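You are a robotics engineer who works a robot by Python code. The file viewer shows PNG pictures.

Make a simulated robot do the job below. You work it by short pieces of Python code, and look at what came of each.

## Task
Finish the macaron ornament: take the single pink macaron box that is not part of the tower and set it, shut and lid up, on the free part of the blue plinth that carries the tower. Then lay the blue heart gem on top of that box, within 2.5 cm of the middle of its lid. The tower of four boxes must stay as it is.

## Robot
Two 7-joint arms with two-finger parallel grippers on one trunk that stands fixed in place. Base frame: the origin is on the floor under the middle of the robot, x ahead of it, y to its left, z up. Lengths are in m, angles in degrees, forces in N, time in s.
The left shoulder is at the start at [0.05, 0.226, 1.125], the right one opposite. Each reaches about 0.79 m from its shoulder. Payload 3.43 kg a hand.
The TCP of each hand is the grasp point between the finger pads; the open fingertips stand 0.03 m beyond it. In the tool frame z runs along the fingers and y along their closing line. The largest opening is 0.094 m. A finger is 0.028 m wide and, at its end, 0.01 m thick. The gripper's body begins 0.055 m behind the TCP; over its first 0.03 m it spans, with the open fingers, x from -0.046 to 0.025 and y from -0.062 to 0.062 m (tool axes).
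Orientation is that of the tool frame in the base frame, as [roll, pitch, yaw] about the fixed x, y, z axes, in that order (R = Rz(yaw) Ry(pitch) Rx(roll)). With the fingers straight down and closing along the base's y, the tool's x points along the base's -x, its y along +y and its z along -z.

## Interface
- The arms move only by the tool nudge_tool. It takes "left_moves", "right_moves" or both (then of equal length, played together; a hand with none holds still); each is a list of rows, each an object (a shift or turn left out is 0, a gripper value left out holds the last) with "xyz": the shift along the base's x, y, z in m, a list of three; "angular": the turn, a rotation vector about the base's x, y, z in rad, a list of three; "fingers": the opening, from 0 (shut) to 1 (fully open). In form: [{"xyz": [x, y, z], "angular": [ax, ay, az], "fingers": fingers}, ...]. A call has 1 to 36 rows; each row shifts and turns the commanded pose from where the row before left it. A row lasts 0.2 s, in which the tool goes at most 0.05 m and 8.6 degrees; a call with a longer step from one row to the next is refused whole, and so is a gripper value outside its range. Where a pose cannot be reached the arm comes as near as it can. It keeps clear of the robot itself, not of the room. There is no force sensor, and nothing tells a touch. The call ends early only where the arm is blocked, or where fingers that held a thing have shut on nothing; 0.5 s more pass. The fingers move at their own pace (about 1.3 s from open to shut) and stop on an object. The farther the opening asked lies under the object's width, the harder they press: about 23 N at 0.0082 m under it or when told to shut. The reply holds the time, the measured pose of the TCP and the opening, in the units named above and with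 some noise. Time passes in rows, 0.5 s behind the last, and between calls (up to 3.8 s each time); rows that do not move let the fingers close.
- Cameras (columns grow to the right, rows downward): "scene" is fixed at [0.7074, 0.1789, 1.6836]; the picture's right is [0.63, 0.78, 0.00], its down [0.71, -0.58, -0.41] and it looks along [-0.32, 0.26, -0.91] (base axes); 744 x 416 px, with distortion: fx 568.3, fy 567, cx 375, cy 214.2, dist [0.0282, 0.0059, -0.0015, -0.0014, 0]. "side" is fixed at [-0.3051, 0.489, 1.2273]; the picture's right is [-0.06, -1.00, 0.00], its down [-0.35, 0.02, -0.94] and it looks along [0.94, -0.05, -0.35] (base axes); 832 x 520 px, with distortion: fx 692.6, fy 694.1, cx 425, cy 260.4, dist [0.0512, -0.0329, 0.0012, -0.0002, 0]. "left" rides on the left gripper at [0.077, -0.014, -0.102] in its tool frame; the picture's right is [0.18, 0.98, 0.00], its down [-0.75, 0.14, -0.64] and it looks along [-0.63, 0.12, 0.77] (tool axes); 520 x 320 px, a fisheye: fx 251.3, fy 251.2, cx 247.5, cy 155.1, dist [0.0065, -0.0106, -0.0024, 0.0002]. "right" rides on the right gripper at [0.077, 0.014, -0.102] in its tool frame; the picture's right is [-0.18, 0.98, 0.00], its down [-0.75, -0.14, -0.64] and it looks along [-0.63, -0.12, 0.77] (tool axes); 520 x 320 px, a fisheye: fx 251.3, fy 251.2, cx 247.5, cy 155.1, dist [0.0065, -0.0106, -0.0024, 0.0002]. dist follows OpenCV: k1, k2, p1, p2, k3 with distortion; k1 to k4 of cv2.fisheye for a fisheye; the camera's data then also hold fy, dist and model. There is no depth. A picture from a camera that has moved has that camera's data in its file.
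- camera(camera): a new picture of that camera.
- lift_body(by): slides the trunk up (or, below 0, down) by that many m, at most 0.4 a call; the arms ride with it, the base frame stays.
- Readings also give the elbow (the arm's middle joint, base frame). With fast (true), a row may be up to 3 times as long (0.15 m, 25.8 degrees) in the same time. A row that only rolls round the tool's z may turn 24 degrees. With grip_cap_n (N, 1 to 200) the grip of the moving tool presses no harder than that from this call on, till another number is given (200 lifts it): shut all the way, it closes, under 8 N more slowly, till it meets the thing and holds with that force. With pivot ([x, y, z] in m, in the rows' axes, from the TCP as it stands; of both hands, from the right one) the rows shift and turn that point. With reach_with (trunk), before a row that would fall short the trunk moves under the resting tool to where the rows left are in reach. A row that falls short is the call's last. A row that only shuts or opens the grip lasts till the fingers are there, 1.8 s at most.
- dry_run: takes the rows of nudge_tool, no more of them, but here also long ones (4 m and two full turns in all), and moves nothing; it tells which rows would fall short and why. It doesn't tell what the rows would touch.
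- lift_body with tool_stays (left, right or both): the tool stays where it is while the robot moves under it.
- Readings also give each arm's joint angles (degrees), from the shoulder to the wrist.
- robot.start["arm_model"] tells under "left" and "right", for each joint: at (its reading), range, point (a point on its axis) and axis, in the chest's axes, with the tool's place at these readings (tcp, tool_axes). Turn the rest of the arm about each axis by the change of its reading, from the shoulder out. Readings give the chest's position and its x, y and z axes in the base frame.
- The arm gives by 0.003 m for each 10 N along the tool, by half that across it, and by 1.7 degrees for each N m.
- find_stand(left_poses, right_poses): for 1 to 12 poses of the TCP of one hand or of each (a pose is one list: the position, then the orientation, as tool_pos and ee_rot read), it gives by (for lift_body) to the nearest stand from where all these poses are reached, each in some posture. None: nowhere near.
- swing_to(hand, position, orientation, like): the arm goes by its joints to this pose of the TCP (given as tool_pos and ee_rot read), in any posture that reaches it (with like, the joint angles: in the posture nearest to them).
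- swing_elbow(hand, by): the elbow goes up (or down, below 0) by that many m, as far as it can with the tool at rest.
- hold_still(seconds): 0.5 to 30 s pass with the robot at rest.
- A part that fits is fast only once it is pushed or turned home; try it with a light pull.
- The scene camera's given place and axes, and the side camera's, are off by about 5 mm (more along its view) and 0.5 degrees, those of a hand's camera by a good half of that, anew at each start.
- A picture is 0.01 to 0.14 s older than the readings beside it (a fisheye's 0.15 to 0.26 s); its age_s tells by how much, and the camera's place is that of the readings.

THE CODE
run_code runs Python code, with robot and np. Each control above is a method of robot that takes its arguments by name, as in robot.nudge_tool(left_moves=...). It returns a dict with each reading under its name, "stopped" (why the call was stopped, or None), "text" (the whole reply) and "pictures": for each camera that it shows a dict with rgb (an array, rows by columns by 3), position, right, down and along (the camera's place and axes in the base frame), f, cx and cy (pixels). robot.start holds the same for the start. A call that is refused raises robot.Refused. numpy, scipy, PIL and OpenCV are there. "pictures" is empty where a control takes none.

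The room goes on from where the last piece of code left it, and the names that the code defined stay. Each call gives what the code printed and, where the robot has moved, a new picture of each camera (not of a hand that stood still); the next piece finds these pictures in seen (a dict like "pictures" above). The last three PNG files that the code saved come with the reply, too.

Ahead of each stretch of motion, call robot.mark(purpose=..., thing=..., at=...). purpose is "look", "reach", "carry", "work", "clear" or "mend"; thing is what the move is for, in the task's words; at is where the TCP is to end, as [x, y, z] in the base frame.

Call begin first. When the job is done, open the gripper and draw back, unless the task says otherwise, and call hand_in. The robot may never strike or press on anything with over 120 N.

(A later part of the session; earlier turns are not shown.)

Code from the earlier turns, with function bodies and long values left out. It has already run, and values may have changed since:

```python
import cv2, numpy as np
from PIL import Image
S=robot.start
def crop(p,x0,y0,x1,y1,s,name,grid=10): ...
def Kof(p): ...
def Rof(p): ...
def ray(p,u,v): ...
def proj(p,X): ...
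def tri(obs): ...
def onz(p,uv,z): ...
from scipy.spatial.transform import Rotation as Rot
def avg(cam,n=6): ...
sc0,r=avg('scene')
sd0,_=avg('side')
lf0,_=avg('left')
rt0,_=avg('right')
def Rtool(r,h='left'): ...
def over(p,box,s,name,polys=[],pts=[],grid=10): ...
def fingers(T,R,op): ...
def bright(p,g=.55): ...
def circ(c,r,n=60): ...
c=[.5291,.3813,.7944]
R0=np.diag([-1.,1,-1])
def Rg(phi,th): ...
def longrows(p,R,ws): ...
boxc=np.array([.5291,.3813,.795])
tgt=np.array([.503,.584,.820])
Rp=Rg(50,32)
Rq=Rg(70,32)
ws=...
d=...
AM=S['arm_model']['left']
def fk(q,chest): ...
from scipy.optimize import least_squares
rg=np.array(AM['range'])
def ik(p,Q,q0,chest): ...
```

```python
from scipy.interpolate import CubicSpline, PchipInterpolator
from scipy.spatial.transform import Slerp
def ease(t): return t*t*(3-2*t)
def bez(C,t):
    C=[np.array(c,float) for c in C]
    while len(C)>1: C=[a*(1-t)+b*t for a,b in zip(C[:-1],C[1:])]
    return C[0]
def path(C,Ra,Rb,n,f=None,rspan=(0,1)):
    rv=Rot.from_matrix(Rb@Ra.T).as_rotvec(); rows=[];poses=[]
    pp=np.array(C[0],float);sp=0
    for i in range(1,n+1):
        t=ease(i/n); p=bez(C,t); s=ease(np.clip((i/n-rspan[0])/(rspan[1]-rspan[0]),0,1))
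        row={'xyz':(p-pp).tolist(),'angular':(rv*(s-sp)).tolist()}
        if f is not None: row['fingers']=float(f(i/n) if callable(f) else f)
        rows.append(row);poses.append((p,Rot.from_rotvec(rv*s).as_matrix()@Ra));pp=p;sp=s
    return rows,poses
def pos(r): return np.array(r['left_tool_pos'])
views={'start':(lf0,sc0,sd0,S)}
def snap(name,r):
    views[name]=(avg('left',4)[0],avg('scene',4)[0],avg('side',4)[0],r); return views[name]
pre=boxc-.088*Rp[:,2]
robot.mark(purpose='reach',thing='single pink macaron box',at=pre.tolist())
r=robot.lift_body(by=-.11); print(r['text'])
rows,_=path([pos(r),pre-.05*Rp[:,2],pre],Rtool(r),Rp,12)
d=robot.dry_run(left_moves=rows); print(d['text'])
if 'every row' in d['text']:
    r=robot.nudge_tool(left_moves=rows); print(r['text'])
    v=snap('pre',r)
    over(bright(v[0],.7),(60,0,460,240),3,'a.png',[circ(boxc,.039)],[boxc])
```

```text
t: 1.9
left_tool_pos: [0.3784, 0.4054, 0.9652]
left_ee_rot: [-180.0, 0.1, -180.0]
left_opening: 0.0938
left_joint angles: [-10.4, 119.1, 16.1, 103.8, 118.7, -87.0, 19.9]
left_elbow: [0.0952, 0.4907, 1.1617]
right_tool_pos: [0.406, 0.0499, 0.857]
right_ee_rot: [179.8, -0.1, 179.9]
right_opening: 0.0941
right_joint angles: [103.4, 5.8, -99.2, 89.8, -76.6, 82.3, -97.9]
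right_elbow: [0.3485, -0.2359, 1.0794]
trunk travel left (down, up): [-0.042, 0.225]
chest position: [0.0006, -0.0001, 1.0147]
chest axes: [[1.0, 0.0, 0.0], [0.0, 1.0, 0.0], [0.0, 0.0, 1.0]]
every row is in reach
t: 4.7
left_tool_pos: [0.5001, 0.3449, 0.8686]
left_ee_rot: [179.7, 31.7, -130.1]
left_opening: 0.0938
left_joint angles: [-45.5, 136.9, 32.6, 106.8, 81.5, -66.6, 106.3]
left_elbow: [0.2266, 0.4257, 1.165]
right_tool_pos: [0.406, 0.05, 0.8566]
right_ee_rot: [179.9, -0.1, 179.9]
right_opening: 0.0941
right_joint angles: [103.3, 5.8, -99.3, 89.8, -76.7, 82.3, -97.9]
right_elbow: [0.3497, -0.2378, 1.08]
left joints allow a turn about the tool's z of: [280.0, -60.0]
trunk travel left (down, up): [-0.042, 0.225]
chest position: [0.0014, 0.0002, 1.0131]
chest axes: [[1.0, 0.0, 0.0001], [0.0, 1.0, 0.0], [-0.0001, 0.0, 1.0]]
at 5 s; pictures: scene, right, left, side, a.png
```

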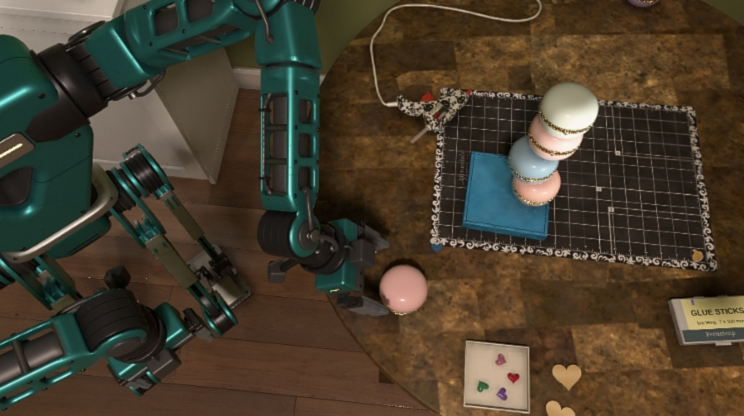

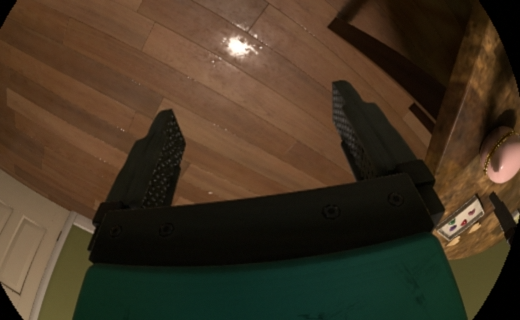

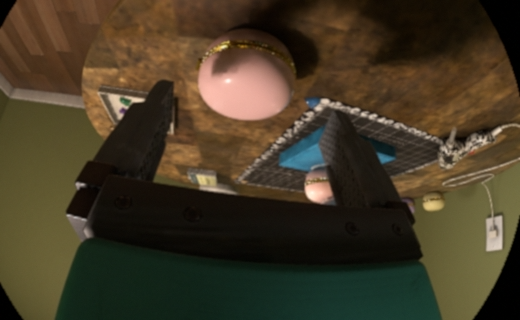

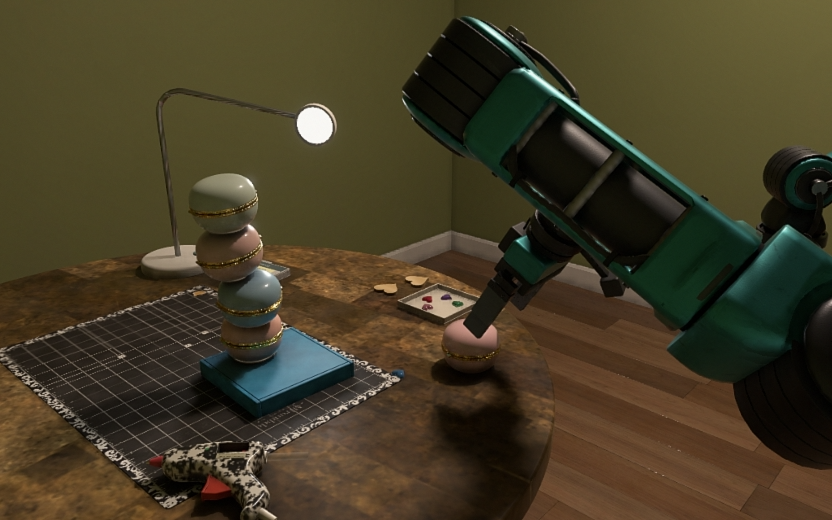

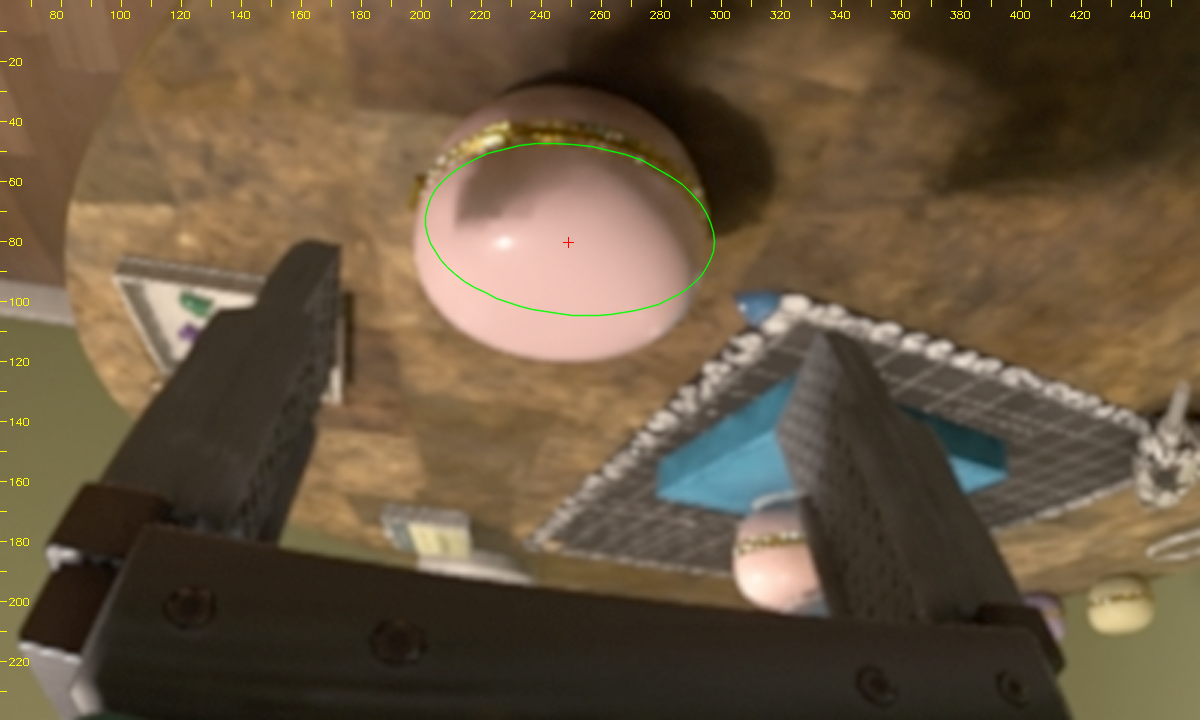

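```python
v=views['pre']; rt1,_=avg('right')
over(bright(v[0],.7),(185,15,335,130),7,'a.png',[],[],5)
over(bright(rt1,.7),(465,115,520,200),11,'b.png',[],[boxc],5)
over(bright(v[2],.6),(430,200,640,390),5,'c.png',fingers(pos(r),Rtool(r),.094),[v[0]['position']],10)
```

```text
at 5 s; pictures: a.png, b.png, c.png
```

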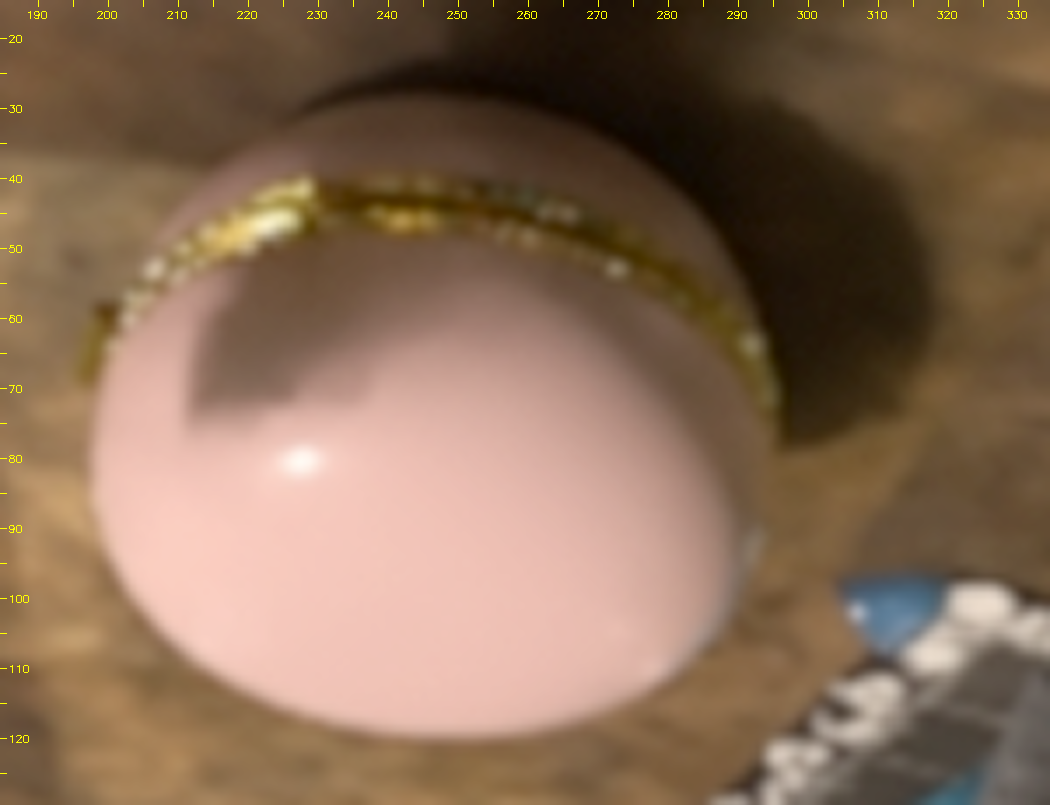

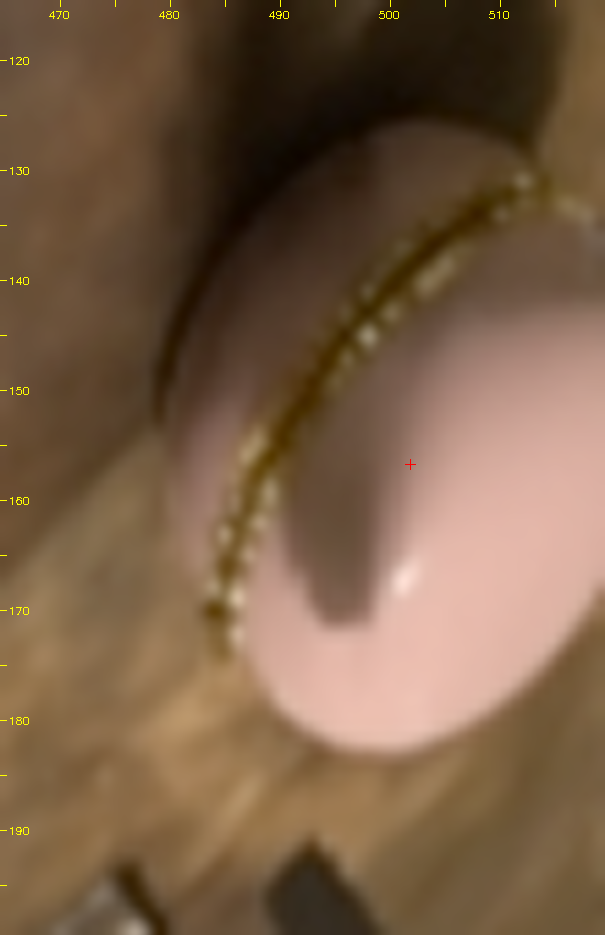

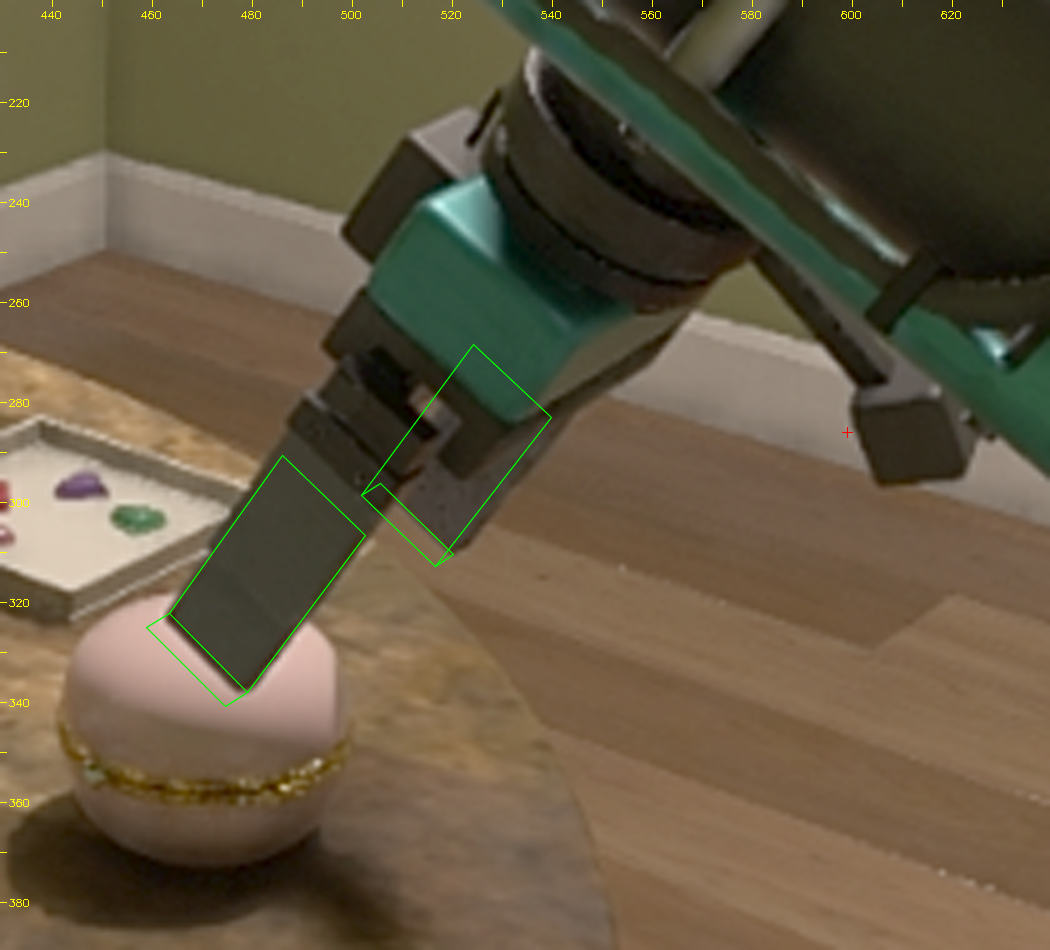

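```python
over(bright(v[1],.6),(335,210,405,325),9,'a.png',fingers(pos(r),Rtool(r),.096),[],5)
im=np.mean([views['pre'][0]['rgb'],lf0['rgb']],0).astype(np.uint8); q=dict(lf0);q['rgb']=im
over(bright(q,.5),(130,70,190,140),12,'b.png',[],[],5)
over(bright(q,.5),(305,100,365,170),12,'c.png',[],[],5)
```

```text
at 5 s; pictures: a.png, b.png, c.png
```

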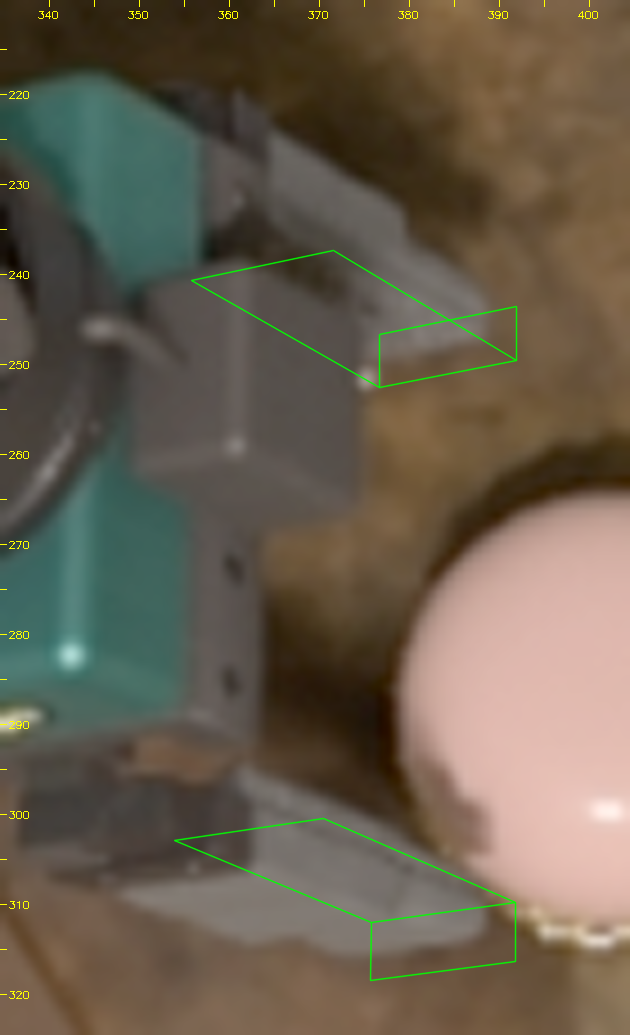

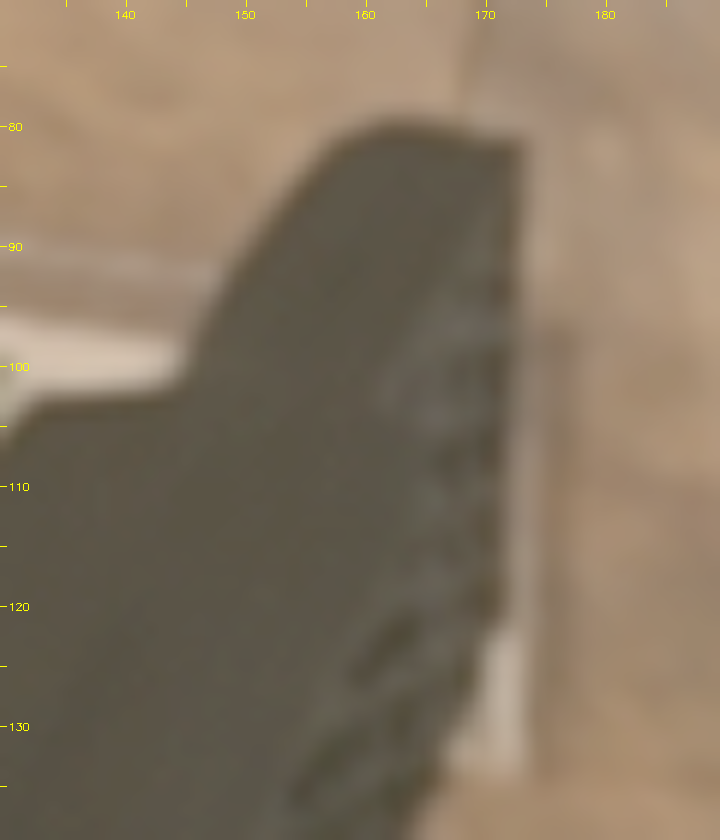

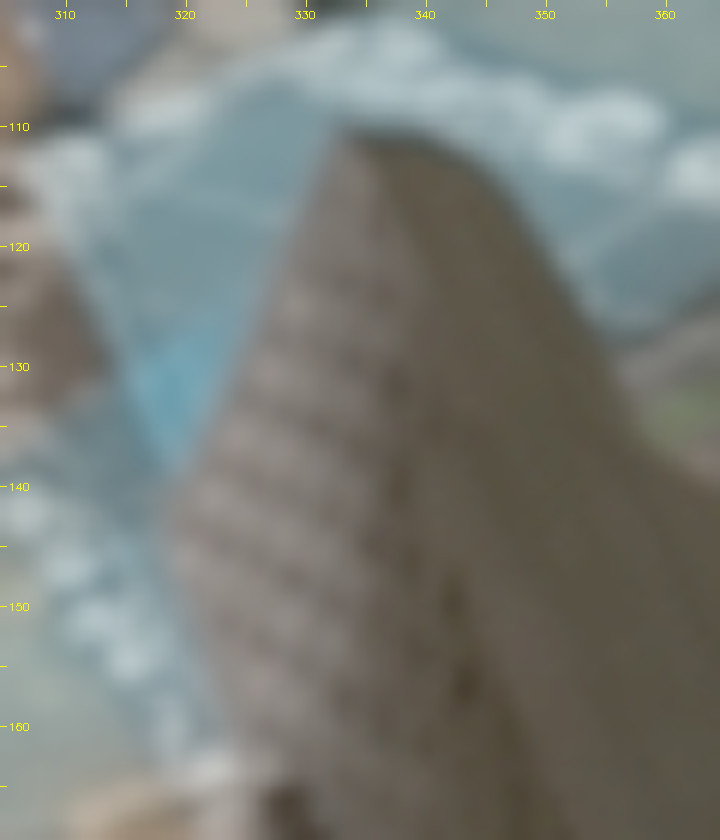

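```python
def adj(p,x):
    q=dict(p); R=Rof(p); U,_,Vt=np.linalg.svd(R); R=U@Vt
    q['position']=np.array(p['position'])+R@x[:3]; R=R@Rot.from_rotvec(x[3:6]).as_matrix()
    q['right'],q['down'],q['along']=R.T; return q
def ortho(p,z,box=(.28,.28,.85,.95),res=.001):
    xs=np.arange(box[0],box[2],res);ys=np.arange(box[1],box[3],res)
    X,Y=np.meshgrid(xs,ys); uv=proj(p,np.c_[X.ravel(),Y.ravel(),np.full(X.size,z)]).reshape(*X.shape,2).astype(np.float32)
    return cv2.remap(p['rgb'],uv[...,0],uv[...,1],cv2.INTER_CUBIC)
ims=[ortho(bright(p,.7),.764) for p in (v[1],sd0,lf0,v[0])]
Image.fromarray(np.vstack([np.hstack([i[::-1] for i in ims[:2]]),np.hstack([i[::-1] for i in ims[2:]])])).save('a.png')
```

```text
at 5 s; pictures: a.png
```

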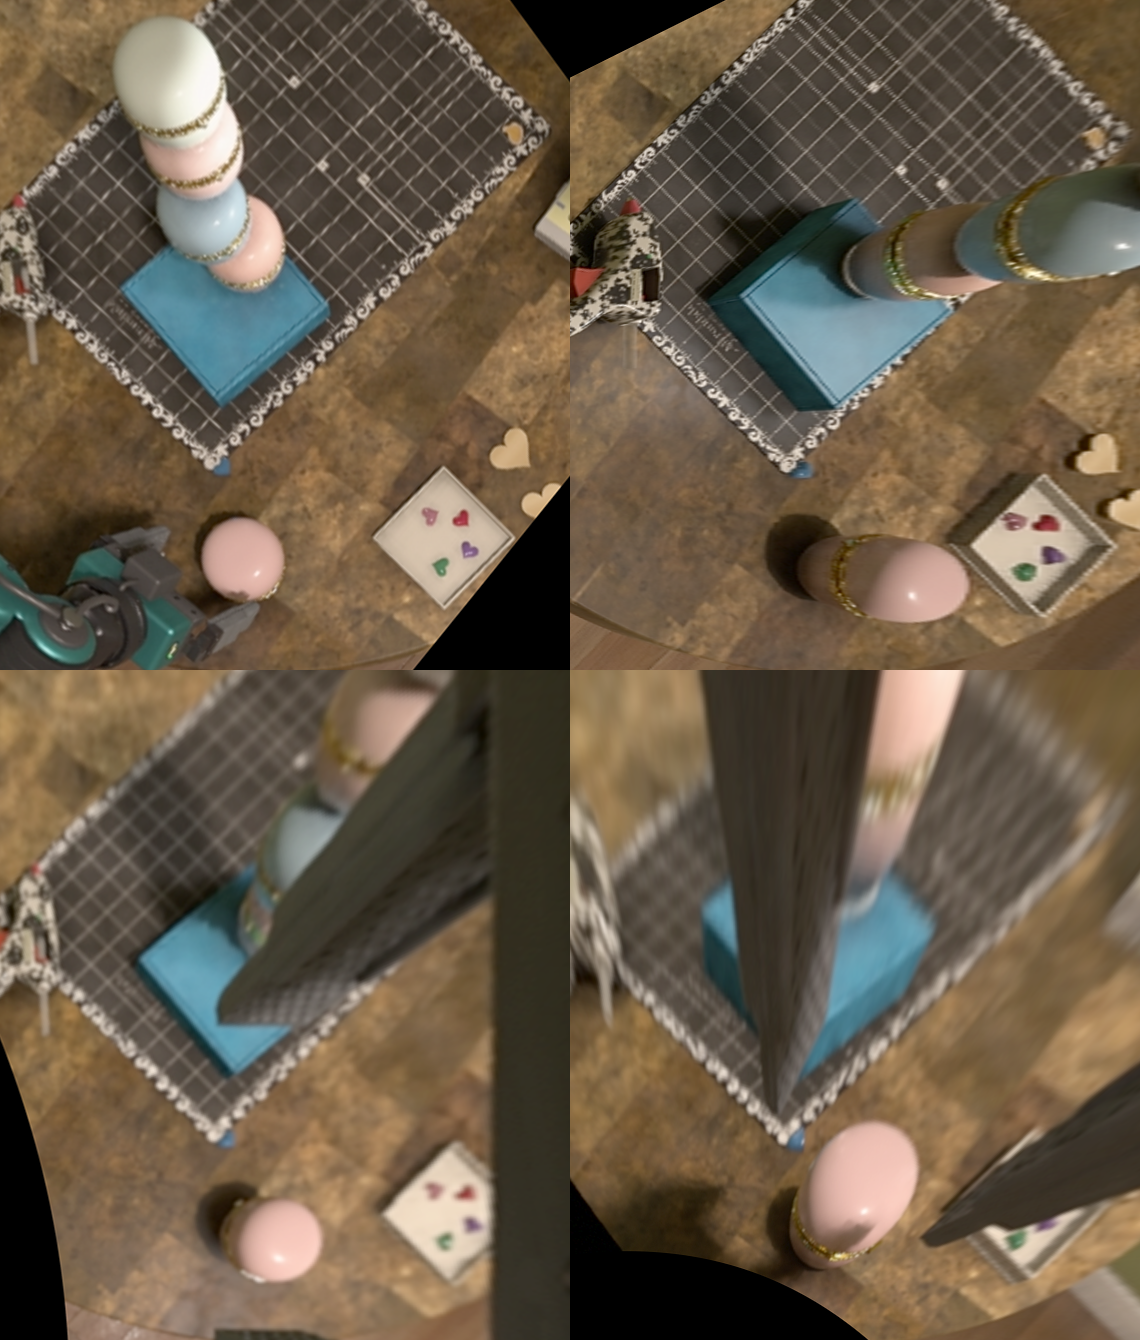

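```python
cal={'scene':np.zeros(6),'side':np.zeros(6),'left':np.zeros(6),'zt':.764,'zm':.767}
def rays(p,uv):
    pt=np.array(uv,float).reshape(-1,1,2)
    if p['model']=='fisheye': n=cv2.fisheye.undistortPoints(pt,Kof(p),np.array(p['dist']).reshape(4,1))[:,0]
    else: n=cv2.undistortPoints(pt,Kof(p),np.array(p['dist']))[:,0]
    return np.c_[n,np.ones(len(n))]@Rof(p).T
def onzs(p,uv,z):
    d=rays(p,uv); t=(z-p['position'][2])/d[:,2]; return p['position']+d*t[:,None],t
matpoly=np.array([(429,246),(440,87),(696,105),(719,271)],np.int32)
bad=np.zeros((416,744),np.uint8)
for poly in [[(458,146),(505,146),(535,78),(603,78),(603,140),(565,200),(552,243),(458,232)],[(375,255),(432,255),(432,318),(375,318)],[(460,336),(535,336),(535,416),(460,416)],[(392,85),(475,85),(445,135),(408,146)],[(0,0),(395,0),(395,125),(330,170),(303,170),(305,240),(345,335),(420,416),(0,416)],[(665,292),(744,292),(744,350),(665,350)]]:
    cv2.fillPoly(bad,[np.array(poly,np.int32)],255)
matm=np.zeros((416,744),np.uint8);cv2.fillPoly(matm,[matpoly],255)
def hp(im,s=1.):
    g=np.log(cv2.cvtColor(im,cv2.COLOR_RGB2GRAY).astype(np.float32)+10); return cv2.GaussianBlur(g,(0,0),s)-cv2.GaussianBlur(g,(0,0),4)
def match(p,cam,W=9,Sr=8,step=9,thr=.72):
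    q=adj(p,cal[cam]); s=adj(sc0,cal['scene']); H,Wd=p['rgb'].shape[:2]
    U,V=np.meshgrid(np.arange(Wd),np.arange(H)); X,t=onzs(q,np.c_[U.ravel(),V.ravel()],cal['zt'])
    ok=(t>0)&(np.abs(X[:,:2]-.55).max(1)<.5); X[~ok]=[.5,.5,.76]
    uv=proj(s,X).reshape(H,Wd,2).astype(np.float32)
    ren=cv2.remap(sc0['rgb'],uv[...,0],uv[...,1],cv2.INTER_CUBIC)
    b=cv2.remap(bad,uv[...,0],uv[...,1],cv2.INTER_NEAREST,borderValue=255)|(~ok.reshape(H,Wd)*255).astype(np.uint8)
    mm=cv2.remap(matm,uv[...,0],uv[...,1],cv2.INTER_NEAREST)
    A=hp(ren);B=hp(p['rgb']);out=[]
    for y in range(W+Sr,H-W-Sr,step):
        for x in range(W+Sr,Wd-W-Sr,step):
            if b[y-W:y+W+1,x-W:x+W+1].any(): continue
            T=A[y-W:y+W+1,x-W:x+W+1]; C=cv2.matchTemplate(B[y-W-Sr:y+W+Sr+1,x-W-Sr:x+W+Sr+1],T,cv2.TM_CCOEFF_NORMED)
            j,i=np.unravel_index(C.argmax(),C.shape)
            if C[j,i]<thr or min(i,j)==0 or max(i,j)==2*Sr: continue
            dx=i-Sr+.5*(C[j,i-1]-C[j,i+1])/(C[j,i-1]+C[j,i+1]-2*C[j,i]); dy=j-Sr+.5*(C[j-1,i]-C[j+1,i])/(C[j-1,i]+C[j+1,i]-2*C[j,i])
            out.append([*uv[y,x],x+dx,y+dy,mm[y-W-3:y+W+4,x-W-3:x+W+4].any()])
    return np.array(out,float)
VW=[('side',sd0),('left',lf0),('left',views['pre'][0])]
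rp=views['pre'][3]
# finger marks: cam,pic,reading,(x,side,outer),uv
FO=[('scene',sc0,rp,(-.014,1,0),(388.8,246.5)),('scene',sc0,rp,(-.014,-1,0),(388.5,307.3)),('scene',sc0,S,(-.014,-1,0),(324.3,162.5)),('scene',sc0,S,(-.014,1,0),(382.5,122.5)),
('side',sd0,rp,(-.014,1,.009),(462.3,322.3)),('side',sd0,rp,(.014,1,.009),(478.5,338)),('side',sd0,rp,(.014,-1,0),(520.7,310.5)),('side',sd0,S,(.014,1,0),(426,195)),('side',sd0,S,(.014,-1,0),(521.7,194))]
HO=[((.014,-1),(173.2,81)),((-.014,-1),(171.5,121)),((.014,1),(332.5,110)),((-.014,1),(318,143))]
def intool(p,r):
    q=dict(p);R=Rtool(r);q['position']=R.T@(p['position']-pos(r))
    for k in ('right','down','along'): q[k]=R.T@p[k]
    return q
print(intool(lf0,S)['position'],intool(views['pre'][0],rp)['position'],intool(lf0,S)['along'],intool(views['pre'][0],rp)['along'])
def BA(M):
    n=len(VW)
    def f(x):
        c={'scene':x[:6],'side':x[6:12],'left':x[12:18]};zt,zm,g,tz=x[18:22];res=[]
        s=adj(sc0,c['scene'])
        for k,((cam,p),m) in enumerate(zip(VW,M)):
            e=x[22+6*k:28+6*k]; res.append(e/np.r_[[.0004]*3,[.001]*3])
            if len(m)==0: continue
            X,_=onzs(s,m[:,:2],np.where(m[:,4]>0,zm,zt)); d=(proj(adj(p,c[cam]+e),X)-m[:,2:4]).ravel()/.6
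            res.append(d/np.sqrt(1+np.abs(d))**1.5*.7)
        for cam,p,rr,(a,sg,o),uv in FO:
            res.append((proj(adj(p,c[cam]),pos(rr)+Rtool(rr)@[a,sg*(rr['left_opening']/2+g+o),tz])[0]-uv)/.7)
        h=adj(intool(lf0,S),c['left'])
        for (a,sg),uv in HO: res.append((proj(h,np.array([a,sg*(.0469+g),tz]))[0]-uv)/1.)
        res+= [x[:6]/[.004,.004,.007,.007,.007,.007],x[6:12]/[.004,.004,.007,.007,.007,.007],x[12:18]/[.0025,.0025,.004,.004,.004,.004],[(g-.001)/.001,(tz-.03)/.0007]]
        return np.concatenate(res)
    x0=np.r_[cal['scene'],cal['side'],cal['left'],cal['zt'],cal['zm'],.001,.03,np.zeros(6*n)]
    s=least_squares(f,x0,x_scale=.001,diff_step=None);x=s.x
    cal.update(scene=x[:6],side=x[6:12],left=x[12:18],zt=x[18],zm=x[19])
    sdv=np.sqrt(np.diag(np.linalg.inv(s.jac.T@s.jac)))
    print([len(m) for m in M],'rms',np.sqrt(np.mean(s.fun**2)).round(2),(x[:22]*1000).round(1),'sd z',sdv[18]); return s
for it in range(2):
    M=[match(p,cam,Sr=8 if it==0 else 4) for cam,p in VW]; s=BA(M)
print(s.fun[-46:].round(1))
```

```text
[ 0.0778 -0.0148 -0.1015] [ 0.07722772 -0.01486398 -0.10337007] [-0.6312  0.1169  0.7668] [-0.62922459  0.11798404  0.76817784]
[514, 240, 312] rms 0.23 [ 4.500e+00 -4.100e+00  4.000e+00 -9.100e+00 -5.000e-01  5.200e+00
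 -1.500e+00 -8.000e-01  5.100e+00 -4.000e+00 -2.200e+00 -7.000e-01
 -3.200e+00  9.000e-01  2.700e+00 -1.800e+00  8.200e+00 -1.500e+00
  7.611e+02  7.628e+02  9.000e-01  2.930e+01] sd z 0.0007907363584312274
[584, 245, 317] rms 0.22 [ 4.300e+00 -4.200e+00  4.300e+00 -9.300e+00 -2.000e-01  5.600e+00
 -1.500e+00 -8.000e-01  5.500e+00 -4.000e+00 -2.000e+00 -4.000e-01
 -3.100e+00  8.000e-01  2.800e+00 -2.200e+00  7.800e+00 -1.200e+00
  7.611e+02  7.629e+02  9.000e-01  2.930e+01] sd z 0.0007881340156420889
[ 0.6  0.7  1.1  0.  -0.2  0.5 -0.7 -0.4 -0.5  0.7 -1.   1.2 -0.8 -0.
  0.7 -0.   0.7 -0.7 -0.1  0.2  0.3  1.1  0.3 -1.3 -0.4  1.3  1.1 -1.1
  0.6 -1.3 -0.   0.8 -0.4 -0.2  0.8 -0.6 -0.3 -0.1 -1.2  0.3  0.7 -0.5
  2.  -0.3 -0.1 -0.9]
at 5 s; pictures: none, as the robot has not moved
```

```python
def C(p,cam): return adj(p,cal[cam])
sc,sd,lf,l1=C(sc0,'scene'),C(sd0,'side'),C(lf0,'left'),C(views['pre'][0],'left')
A_=tri([(sc,(471.5,150.5)),(sd,(259,402)),(lf,(376.5,81.5))]);B_=tri([(sc,(462,221.5)),(sd,(353,361.5)),(lf,(307,112))]);C_=tri([(sc,(547,235)),(sd,(291.5,326.5))]);D_=tri([(lf,(389,138)),(sd,(200,360.5))])
print(A_,B_,C_,D_,sep='\n')
print('gem',tri([(sc,(436,247)),(sd,(398,373)),(lf,(275,102)),(l1,(312.5,101.5))]))
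print('box',tri([(sc,(403.3,288.5)),(sd,(470.8,344.5)),(lf,(219,113)),(l1,(246,75.5))]))
TW=[]
for nm,a,b in [('t1',(536,183),(251.5,335)),('t2',(533,159),(249.5,297)),('t3',(555,133),(229,251.5)),('t4',(568.5,109.5),(223.5,203))]:
    t=tri([(sc,a),(sd,b)]);TW.append(t[0]);print(nm,t)
# fit rim circle + profile
rim=[(l1,[(204,57),(212,49.5),(222,44.5),(235,43),(250,43.3),(265,47),(278,53),(287,61),(293,69)]),(sd,[(443,348),(448,353),(455,356),(463,357.5),(472,358),(481,357.5),(490,355),(497,351)])]
sil=[(l1,[(197.7,82),(201,99),(210,109.5),(225,117),(248,120.3),(270,116.5),(285,107),(293,93),(294.5,80),(289,53),(280,40),(265,30.5),(247,27.5),(230,30),(217,37),(208,46.5),(199.5,69)]),
(sd,[(442,340),(444.5,330),(451,323),(460,318.8),(470,317.4),(481,319),(491,323.5),(497,331),(499.7,341),(496.5,358),(492,366),(482,371.3),(471,372.7),(460,371),(451,367),(444.5,359)]),
(sc,[(379.3,288),(383,275),(392,266.3),(402,264.3),(414,267),(423,275),(427.3,289),(423.5,302),(386,304)])]
def prof(x):
    cx,cy,cz,rr,r1,h1,n1,o1,r2,h2,n2=x; a=np.linspace(0,np.pi/2,25)
    top=np.c_[r1*np.cos(a).clip(0)**(2/n1),o1+(h1-o1)*np.sin(a)**(2/n1)]; bot=np.c_[r2*np.cos(a).clip(0)**(2/n2),-h2*np.sin(a)**(2/n2)]
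    return np.vstack([bot[::-1],top])
from scipy.spatial import ConvexHull
def sdist(uv,pts):
    h=ConvexHull(uv); return (np.array(pts)@h.equations[:,:2].T+h.equations[:,2]).max(1)
def surf(x): return np.vstack([circ([x[0],x[1],x[2]+z],max(r_,1e-4),90) for r_,z in prof(x)])
def f(x):
    return np.concatenate([sdist(proj(p,circ(x[:3],x[3],120)),q) for p,q in rim]+[sdist(proj(p,surf(x)),q) for p,q in sil])
fb=least_squares(f,[.53,.377,.792,.039,.0385,.034,2.6,.005,.038,.031,2.6],x_scale=[.001]*6+[.1,.001,.001,.001,.1]);print(fb.x.round(4),np.sqrt(np.mean(fb.fun**2)))
print('hinge',onz(l1,(198,63.5),fb.x[2])-fb.x[:3],onz(sc,(398.5,313.5),fb.x[2])-fb.x[:3],'clasp',onz(sd,(447.5,354),fb.x[2])-fb.x[:3])
for i in range(3): print(robot.camera(camera='left')['pictures']['left']['position'])
print(views['pre'][0]['position'])
```

```text
(array([0.414 , 0.647 , 0.7847]), [0.0013, 0.001, 0.0011])
(array([0.5062, 0.5398, 0.7834]), [0.0003, 0.001, 0.0013])
(array([0.6158, 0.6339, 0.7835]), [0.0001, 0.0001])
(array([0.5236, 0.7409, 0.783 ]), [0.0005, 0.0005])
gem (array([0.5084, 0.4811, 0.7637]), [0.0003, 0.001, 0.001, 0.0004])
box (array([0.5344, 0.3828, 0.7901]), [0.001, 0.0007, 0.0007, 0.0007])
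t1 (array([0.5398, 0.6755, 0.8097]), [0.0006, 0.0006])
t2 (array([0.5183, 0.6681, 0.8733]), [0.0001, 0.0001])
t3 (array([0.522 , 0.6892, 0.934 ]), [0.0007, 0.0007])
t4 (array([0.5226, 0.69  , 0.9961]), [0.0011, 0.0011])
[ 5.3500e-01  3.8320e-01  7.8950e-01  3.8900e-02  3.8900e-02  3.0900e-02
  3.5045e+00 -3.0000e-04  3.7500e-02  3.2000e-02  3.3227e+00] 0.5906694623641494
hinge [ 0.02730369 -0.03053405  0.        ] [ 0.02504472 -0.03205891  0.        ] clasp [-0.02591867  0.03349637  0.        ]
[0.4346 0.2432 0.9159]
[0.4346 0.2432 0.9159]
[0.4346 0.2432 0.9159]
[0.4346 0.2432 0.9159]
at 5 s; pictures: none, as the robot has not moved
```

```python
over(bright(rt0,.4),(95,95,200,220),8,'a.png',[],[],5)
over(bright(rt0,.4),(320,70,440,195),8,'b.png',[],[],5)
over(bright(sd0,.45),(400,105,550,205),8,'c.png',[],[],5)
```

```text
at 5 s; pictures: a.png, b.png, c.png
```

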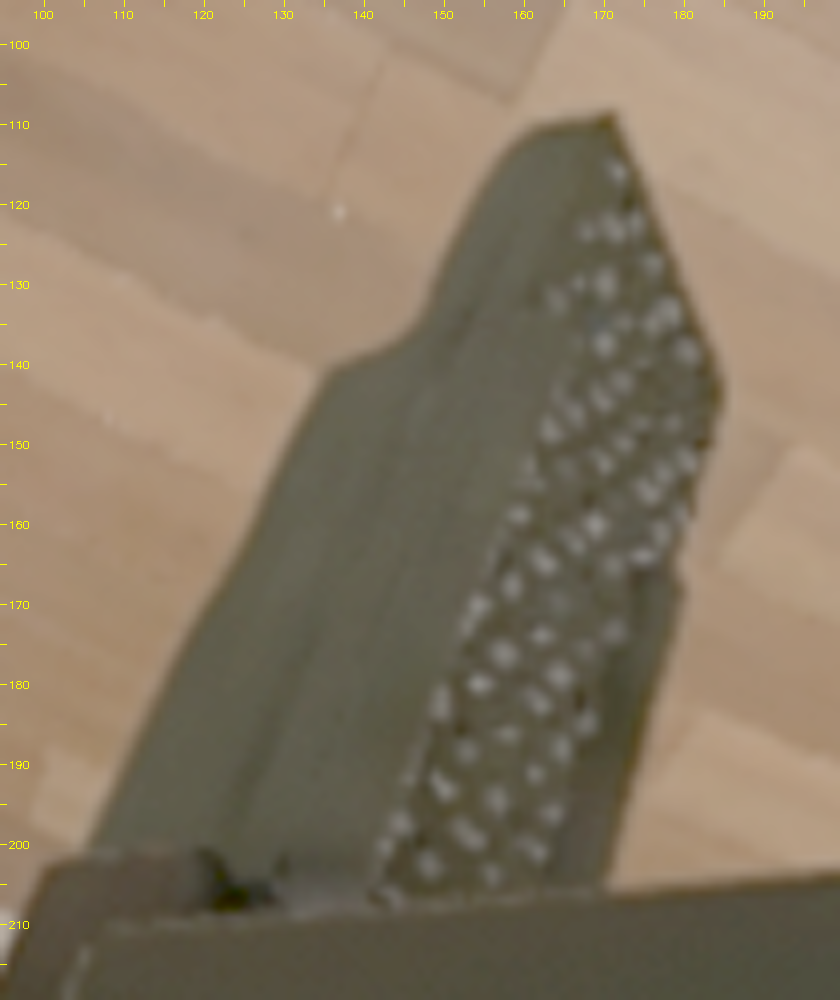

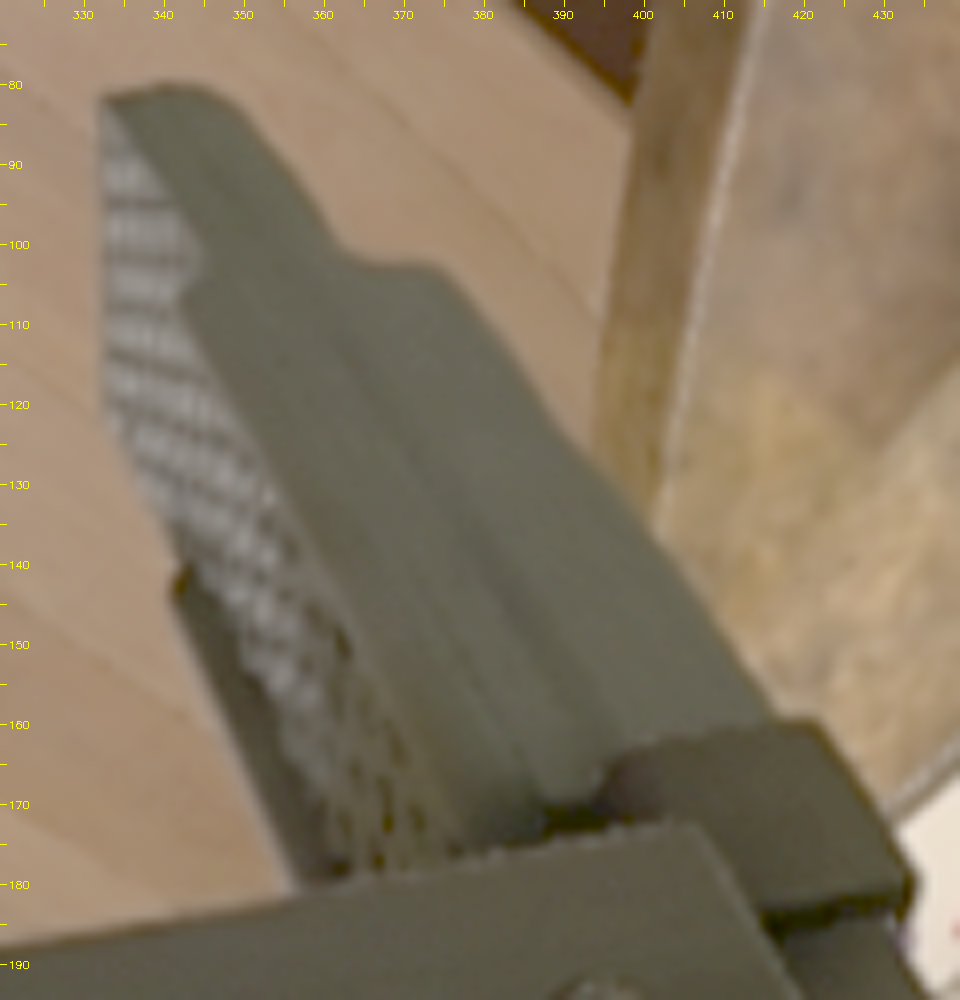

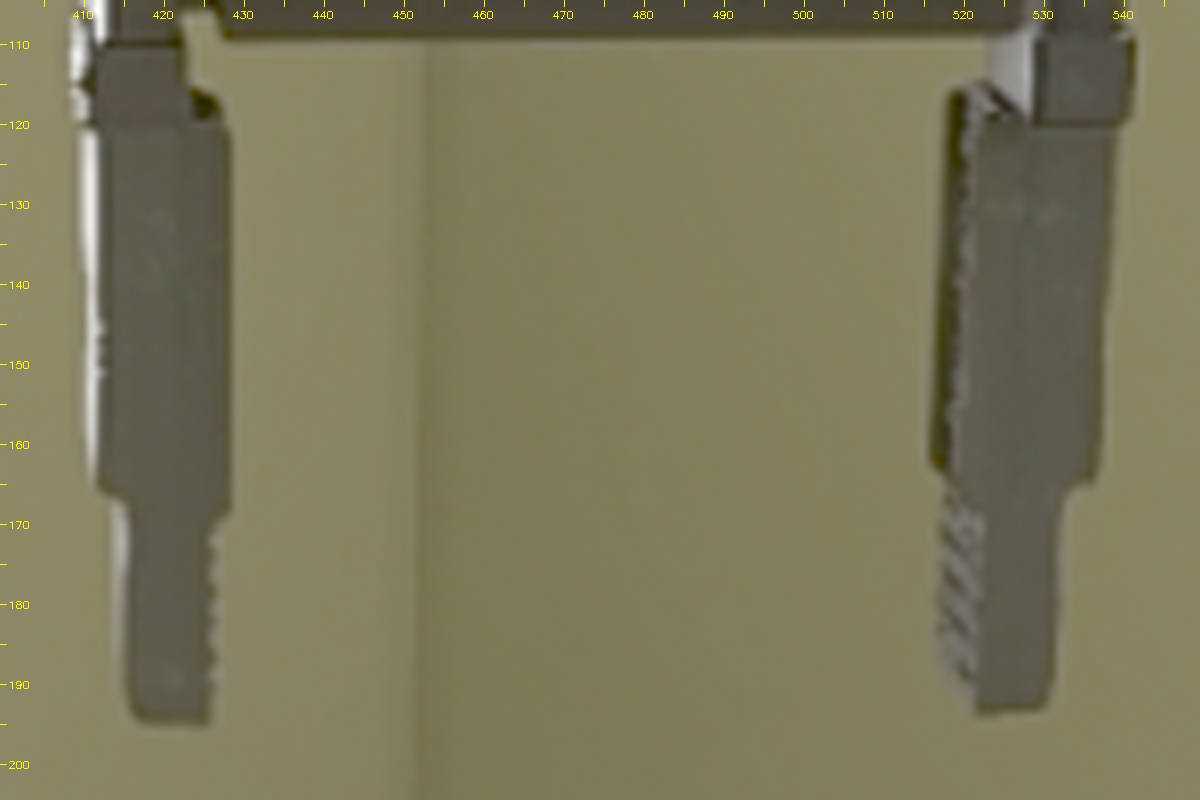

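```python
boxc=np.array([.5347,.3830,.7902]); Rq=Rg(72,32); DG=.018
g=boxc-DG*Rq[:,2]
def rows_from(p,R,poses,f=None):
    rows=longrows(np.array(p),R,poses)
    if f is not None:
        for i,row in enumerate(rows): row['fingers']=float(f((i+1)/len(rows)) if callable(f) else f)
    return rows
n=10; off=pre-(boxc-.088*Rp[:,2]); poses=[]
for i in range(1,n+1):
    t=i/n; s=ease(min(1,t/.65)); Q=Rg(50+22*s,32)
    poses.append((boxc-(.088+(DG-.088)*ease(t))*Q[:,2]+off*(1-s),Q))
print(pre,pos(r))
rows=rows_from(pre,Rp,poses)
d=robot.dry_run(left_moves=rows); print(d['text'])
robot.mark(purpose='reach',thing='single pink macaron box',at=g.tolist())
if 'every row' in d['text']:
    r=robot.nudge_tool(left_moves=rows); print(g,r['text'])
    v=snap('at',r)
    over(bright(C(v[0],'left'),.7),(100,0,400,220),4,'a.png',[circ(boxc,.039)],[boxc])
    over(bright(C(v[2],'side'),.6),(410,260,560,400),7,'b.png',fingers(pos(r),Rtool(r),.094),[boxc],10)
```

```text
[0.49912495 0.34557713 0.86962823] [0.5001 0.3449 0.8686]
every row is in reach
[0.53175243 0.3739283  0.80546487] t: 6.8
left_tool_pos: [0.532, 0.372, 0.805]
left_ee_rot: [179.7, 32.0, -108.2]
left_opening: 0.0938
left_joint angles: [-62.2, 143.3, 36.0, 88.2, 84.7, -69.8, 119.5]
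left_elbow: [0.2795, 0.3992, 1.1173]
right_tool_pos: [0.406, 0.05, 0.8566]
right_ee_rot: [179.9, -0.1, 179.9]
right_opening: 0.0941
right_joint angles: [103.3, 5.8, -99.3, 89.8, -76.7, 82.3, -97.9]
right_elbow: [0.346, -0.2381, 1.0828]
left joints allow a turn about the tool's z of: [290.0, -50.0]
trunk travel left (down, up): [-0.042, 0.225]
chest position: [0.0014, 0.0002, 1.0131]
chest axes: [[1.0, 0.0, 0.0], [0.0, 1.0, 0.0], [0.0, 0.0, 1.0]]
at 7 s; pictures: scene, left, side, a.png, b.png
```

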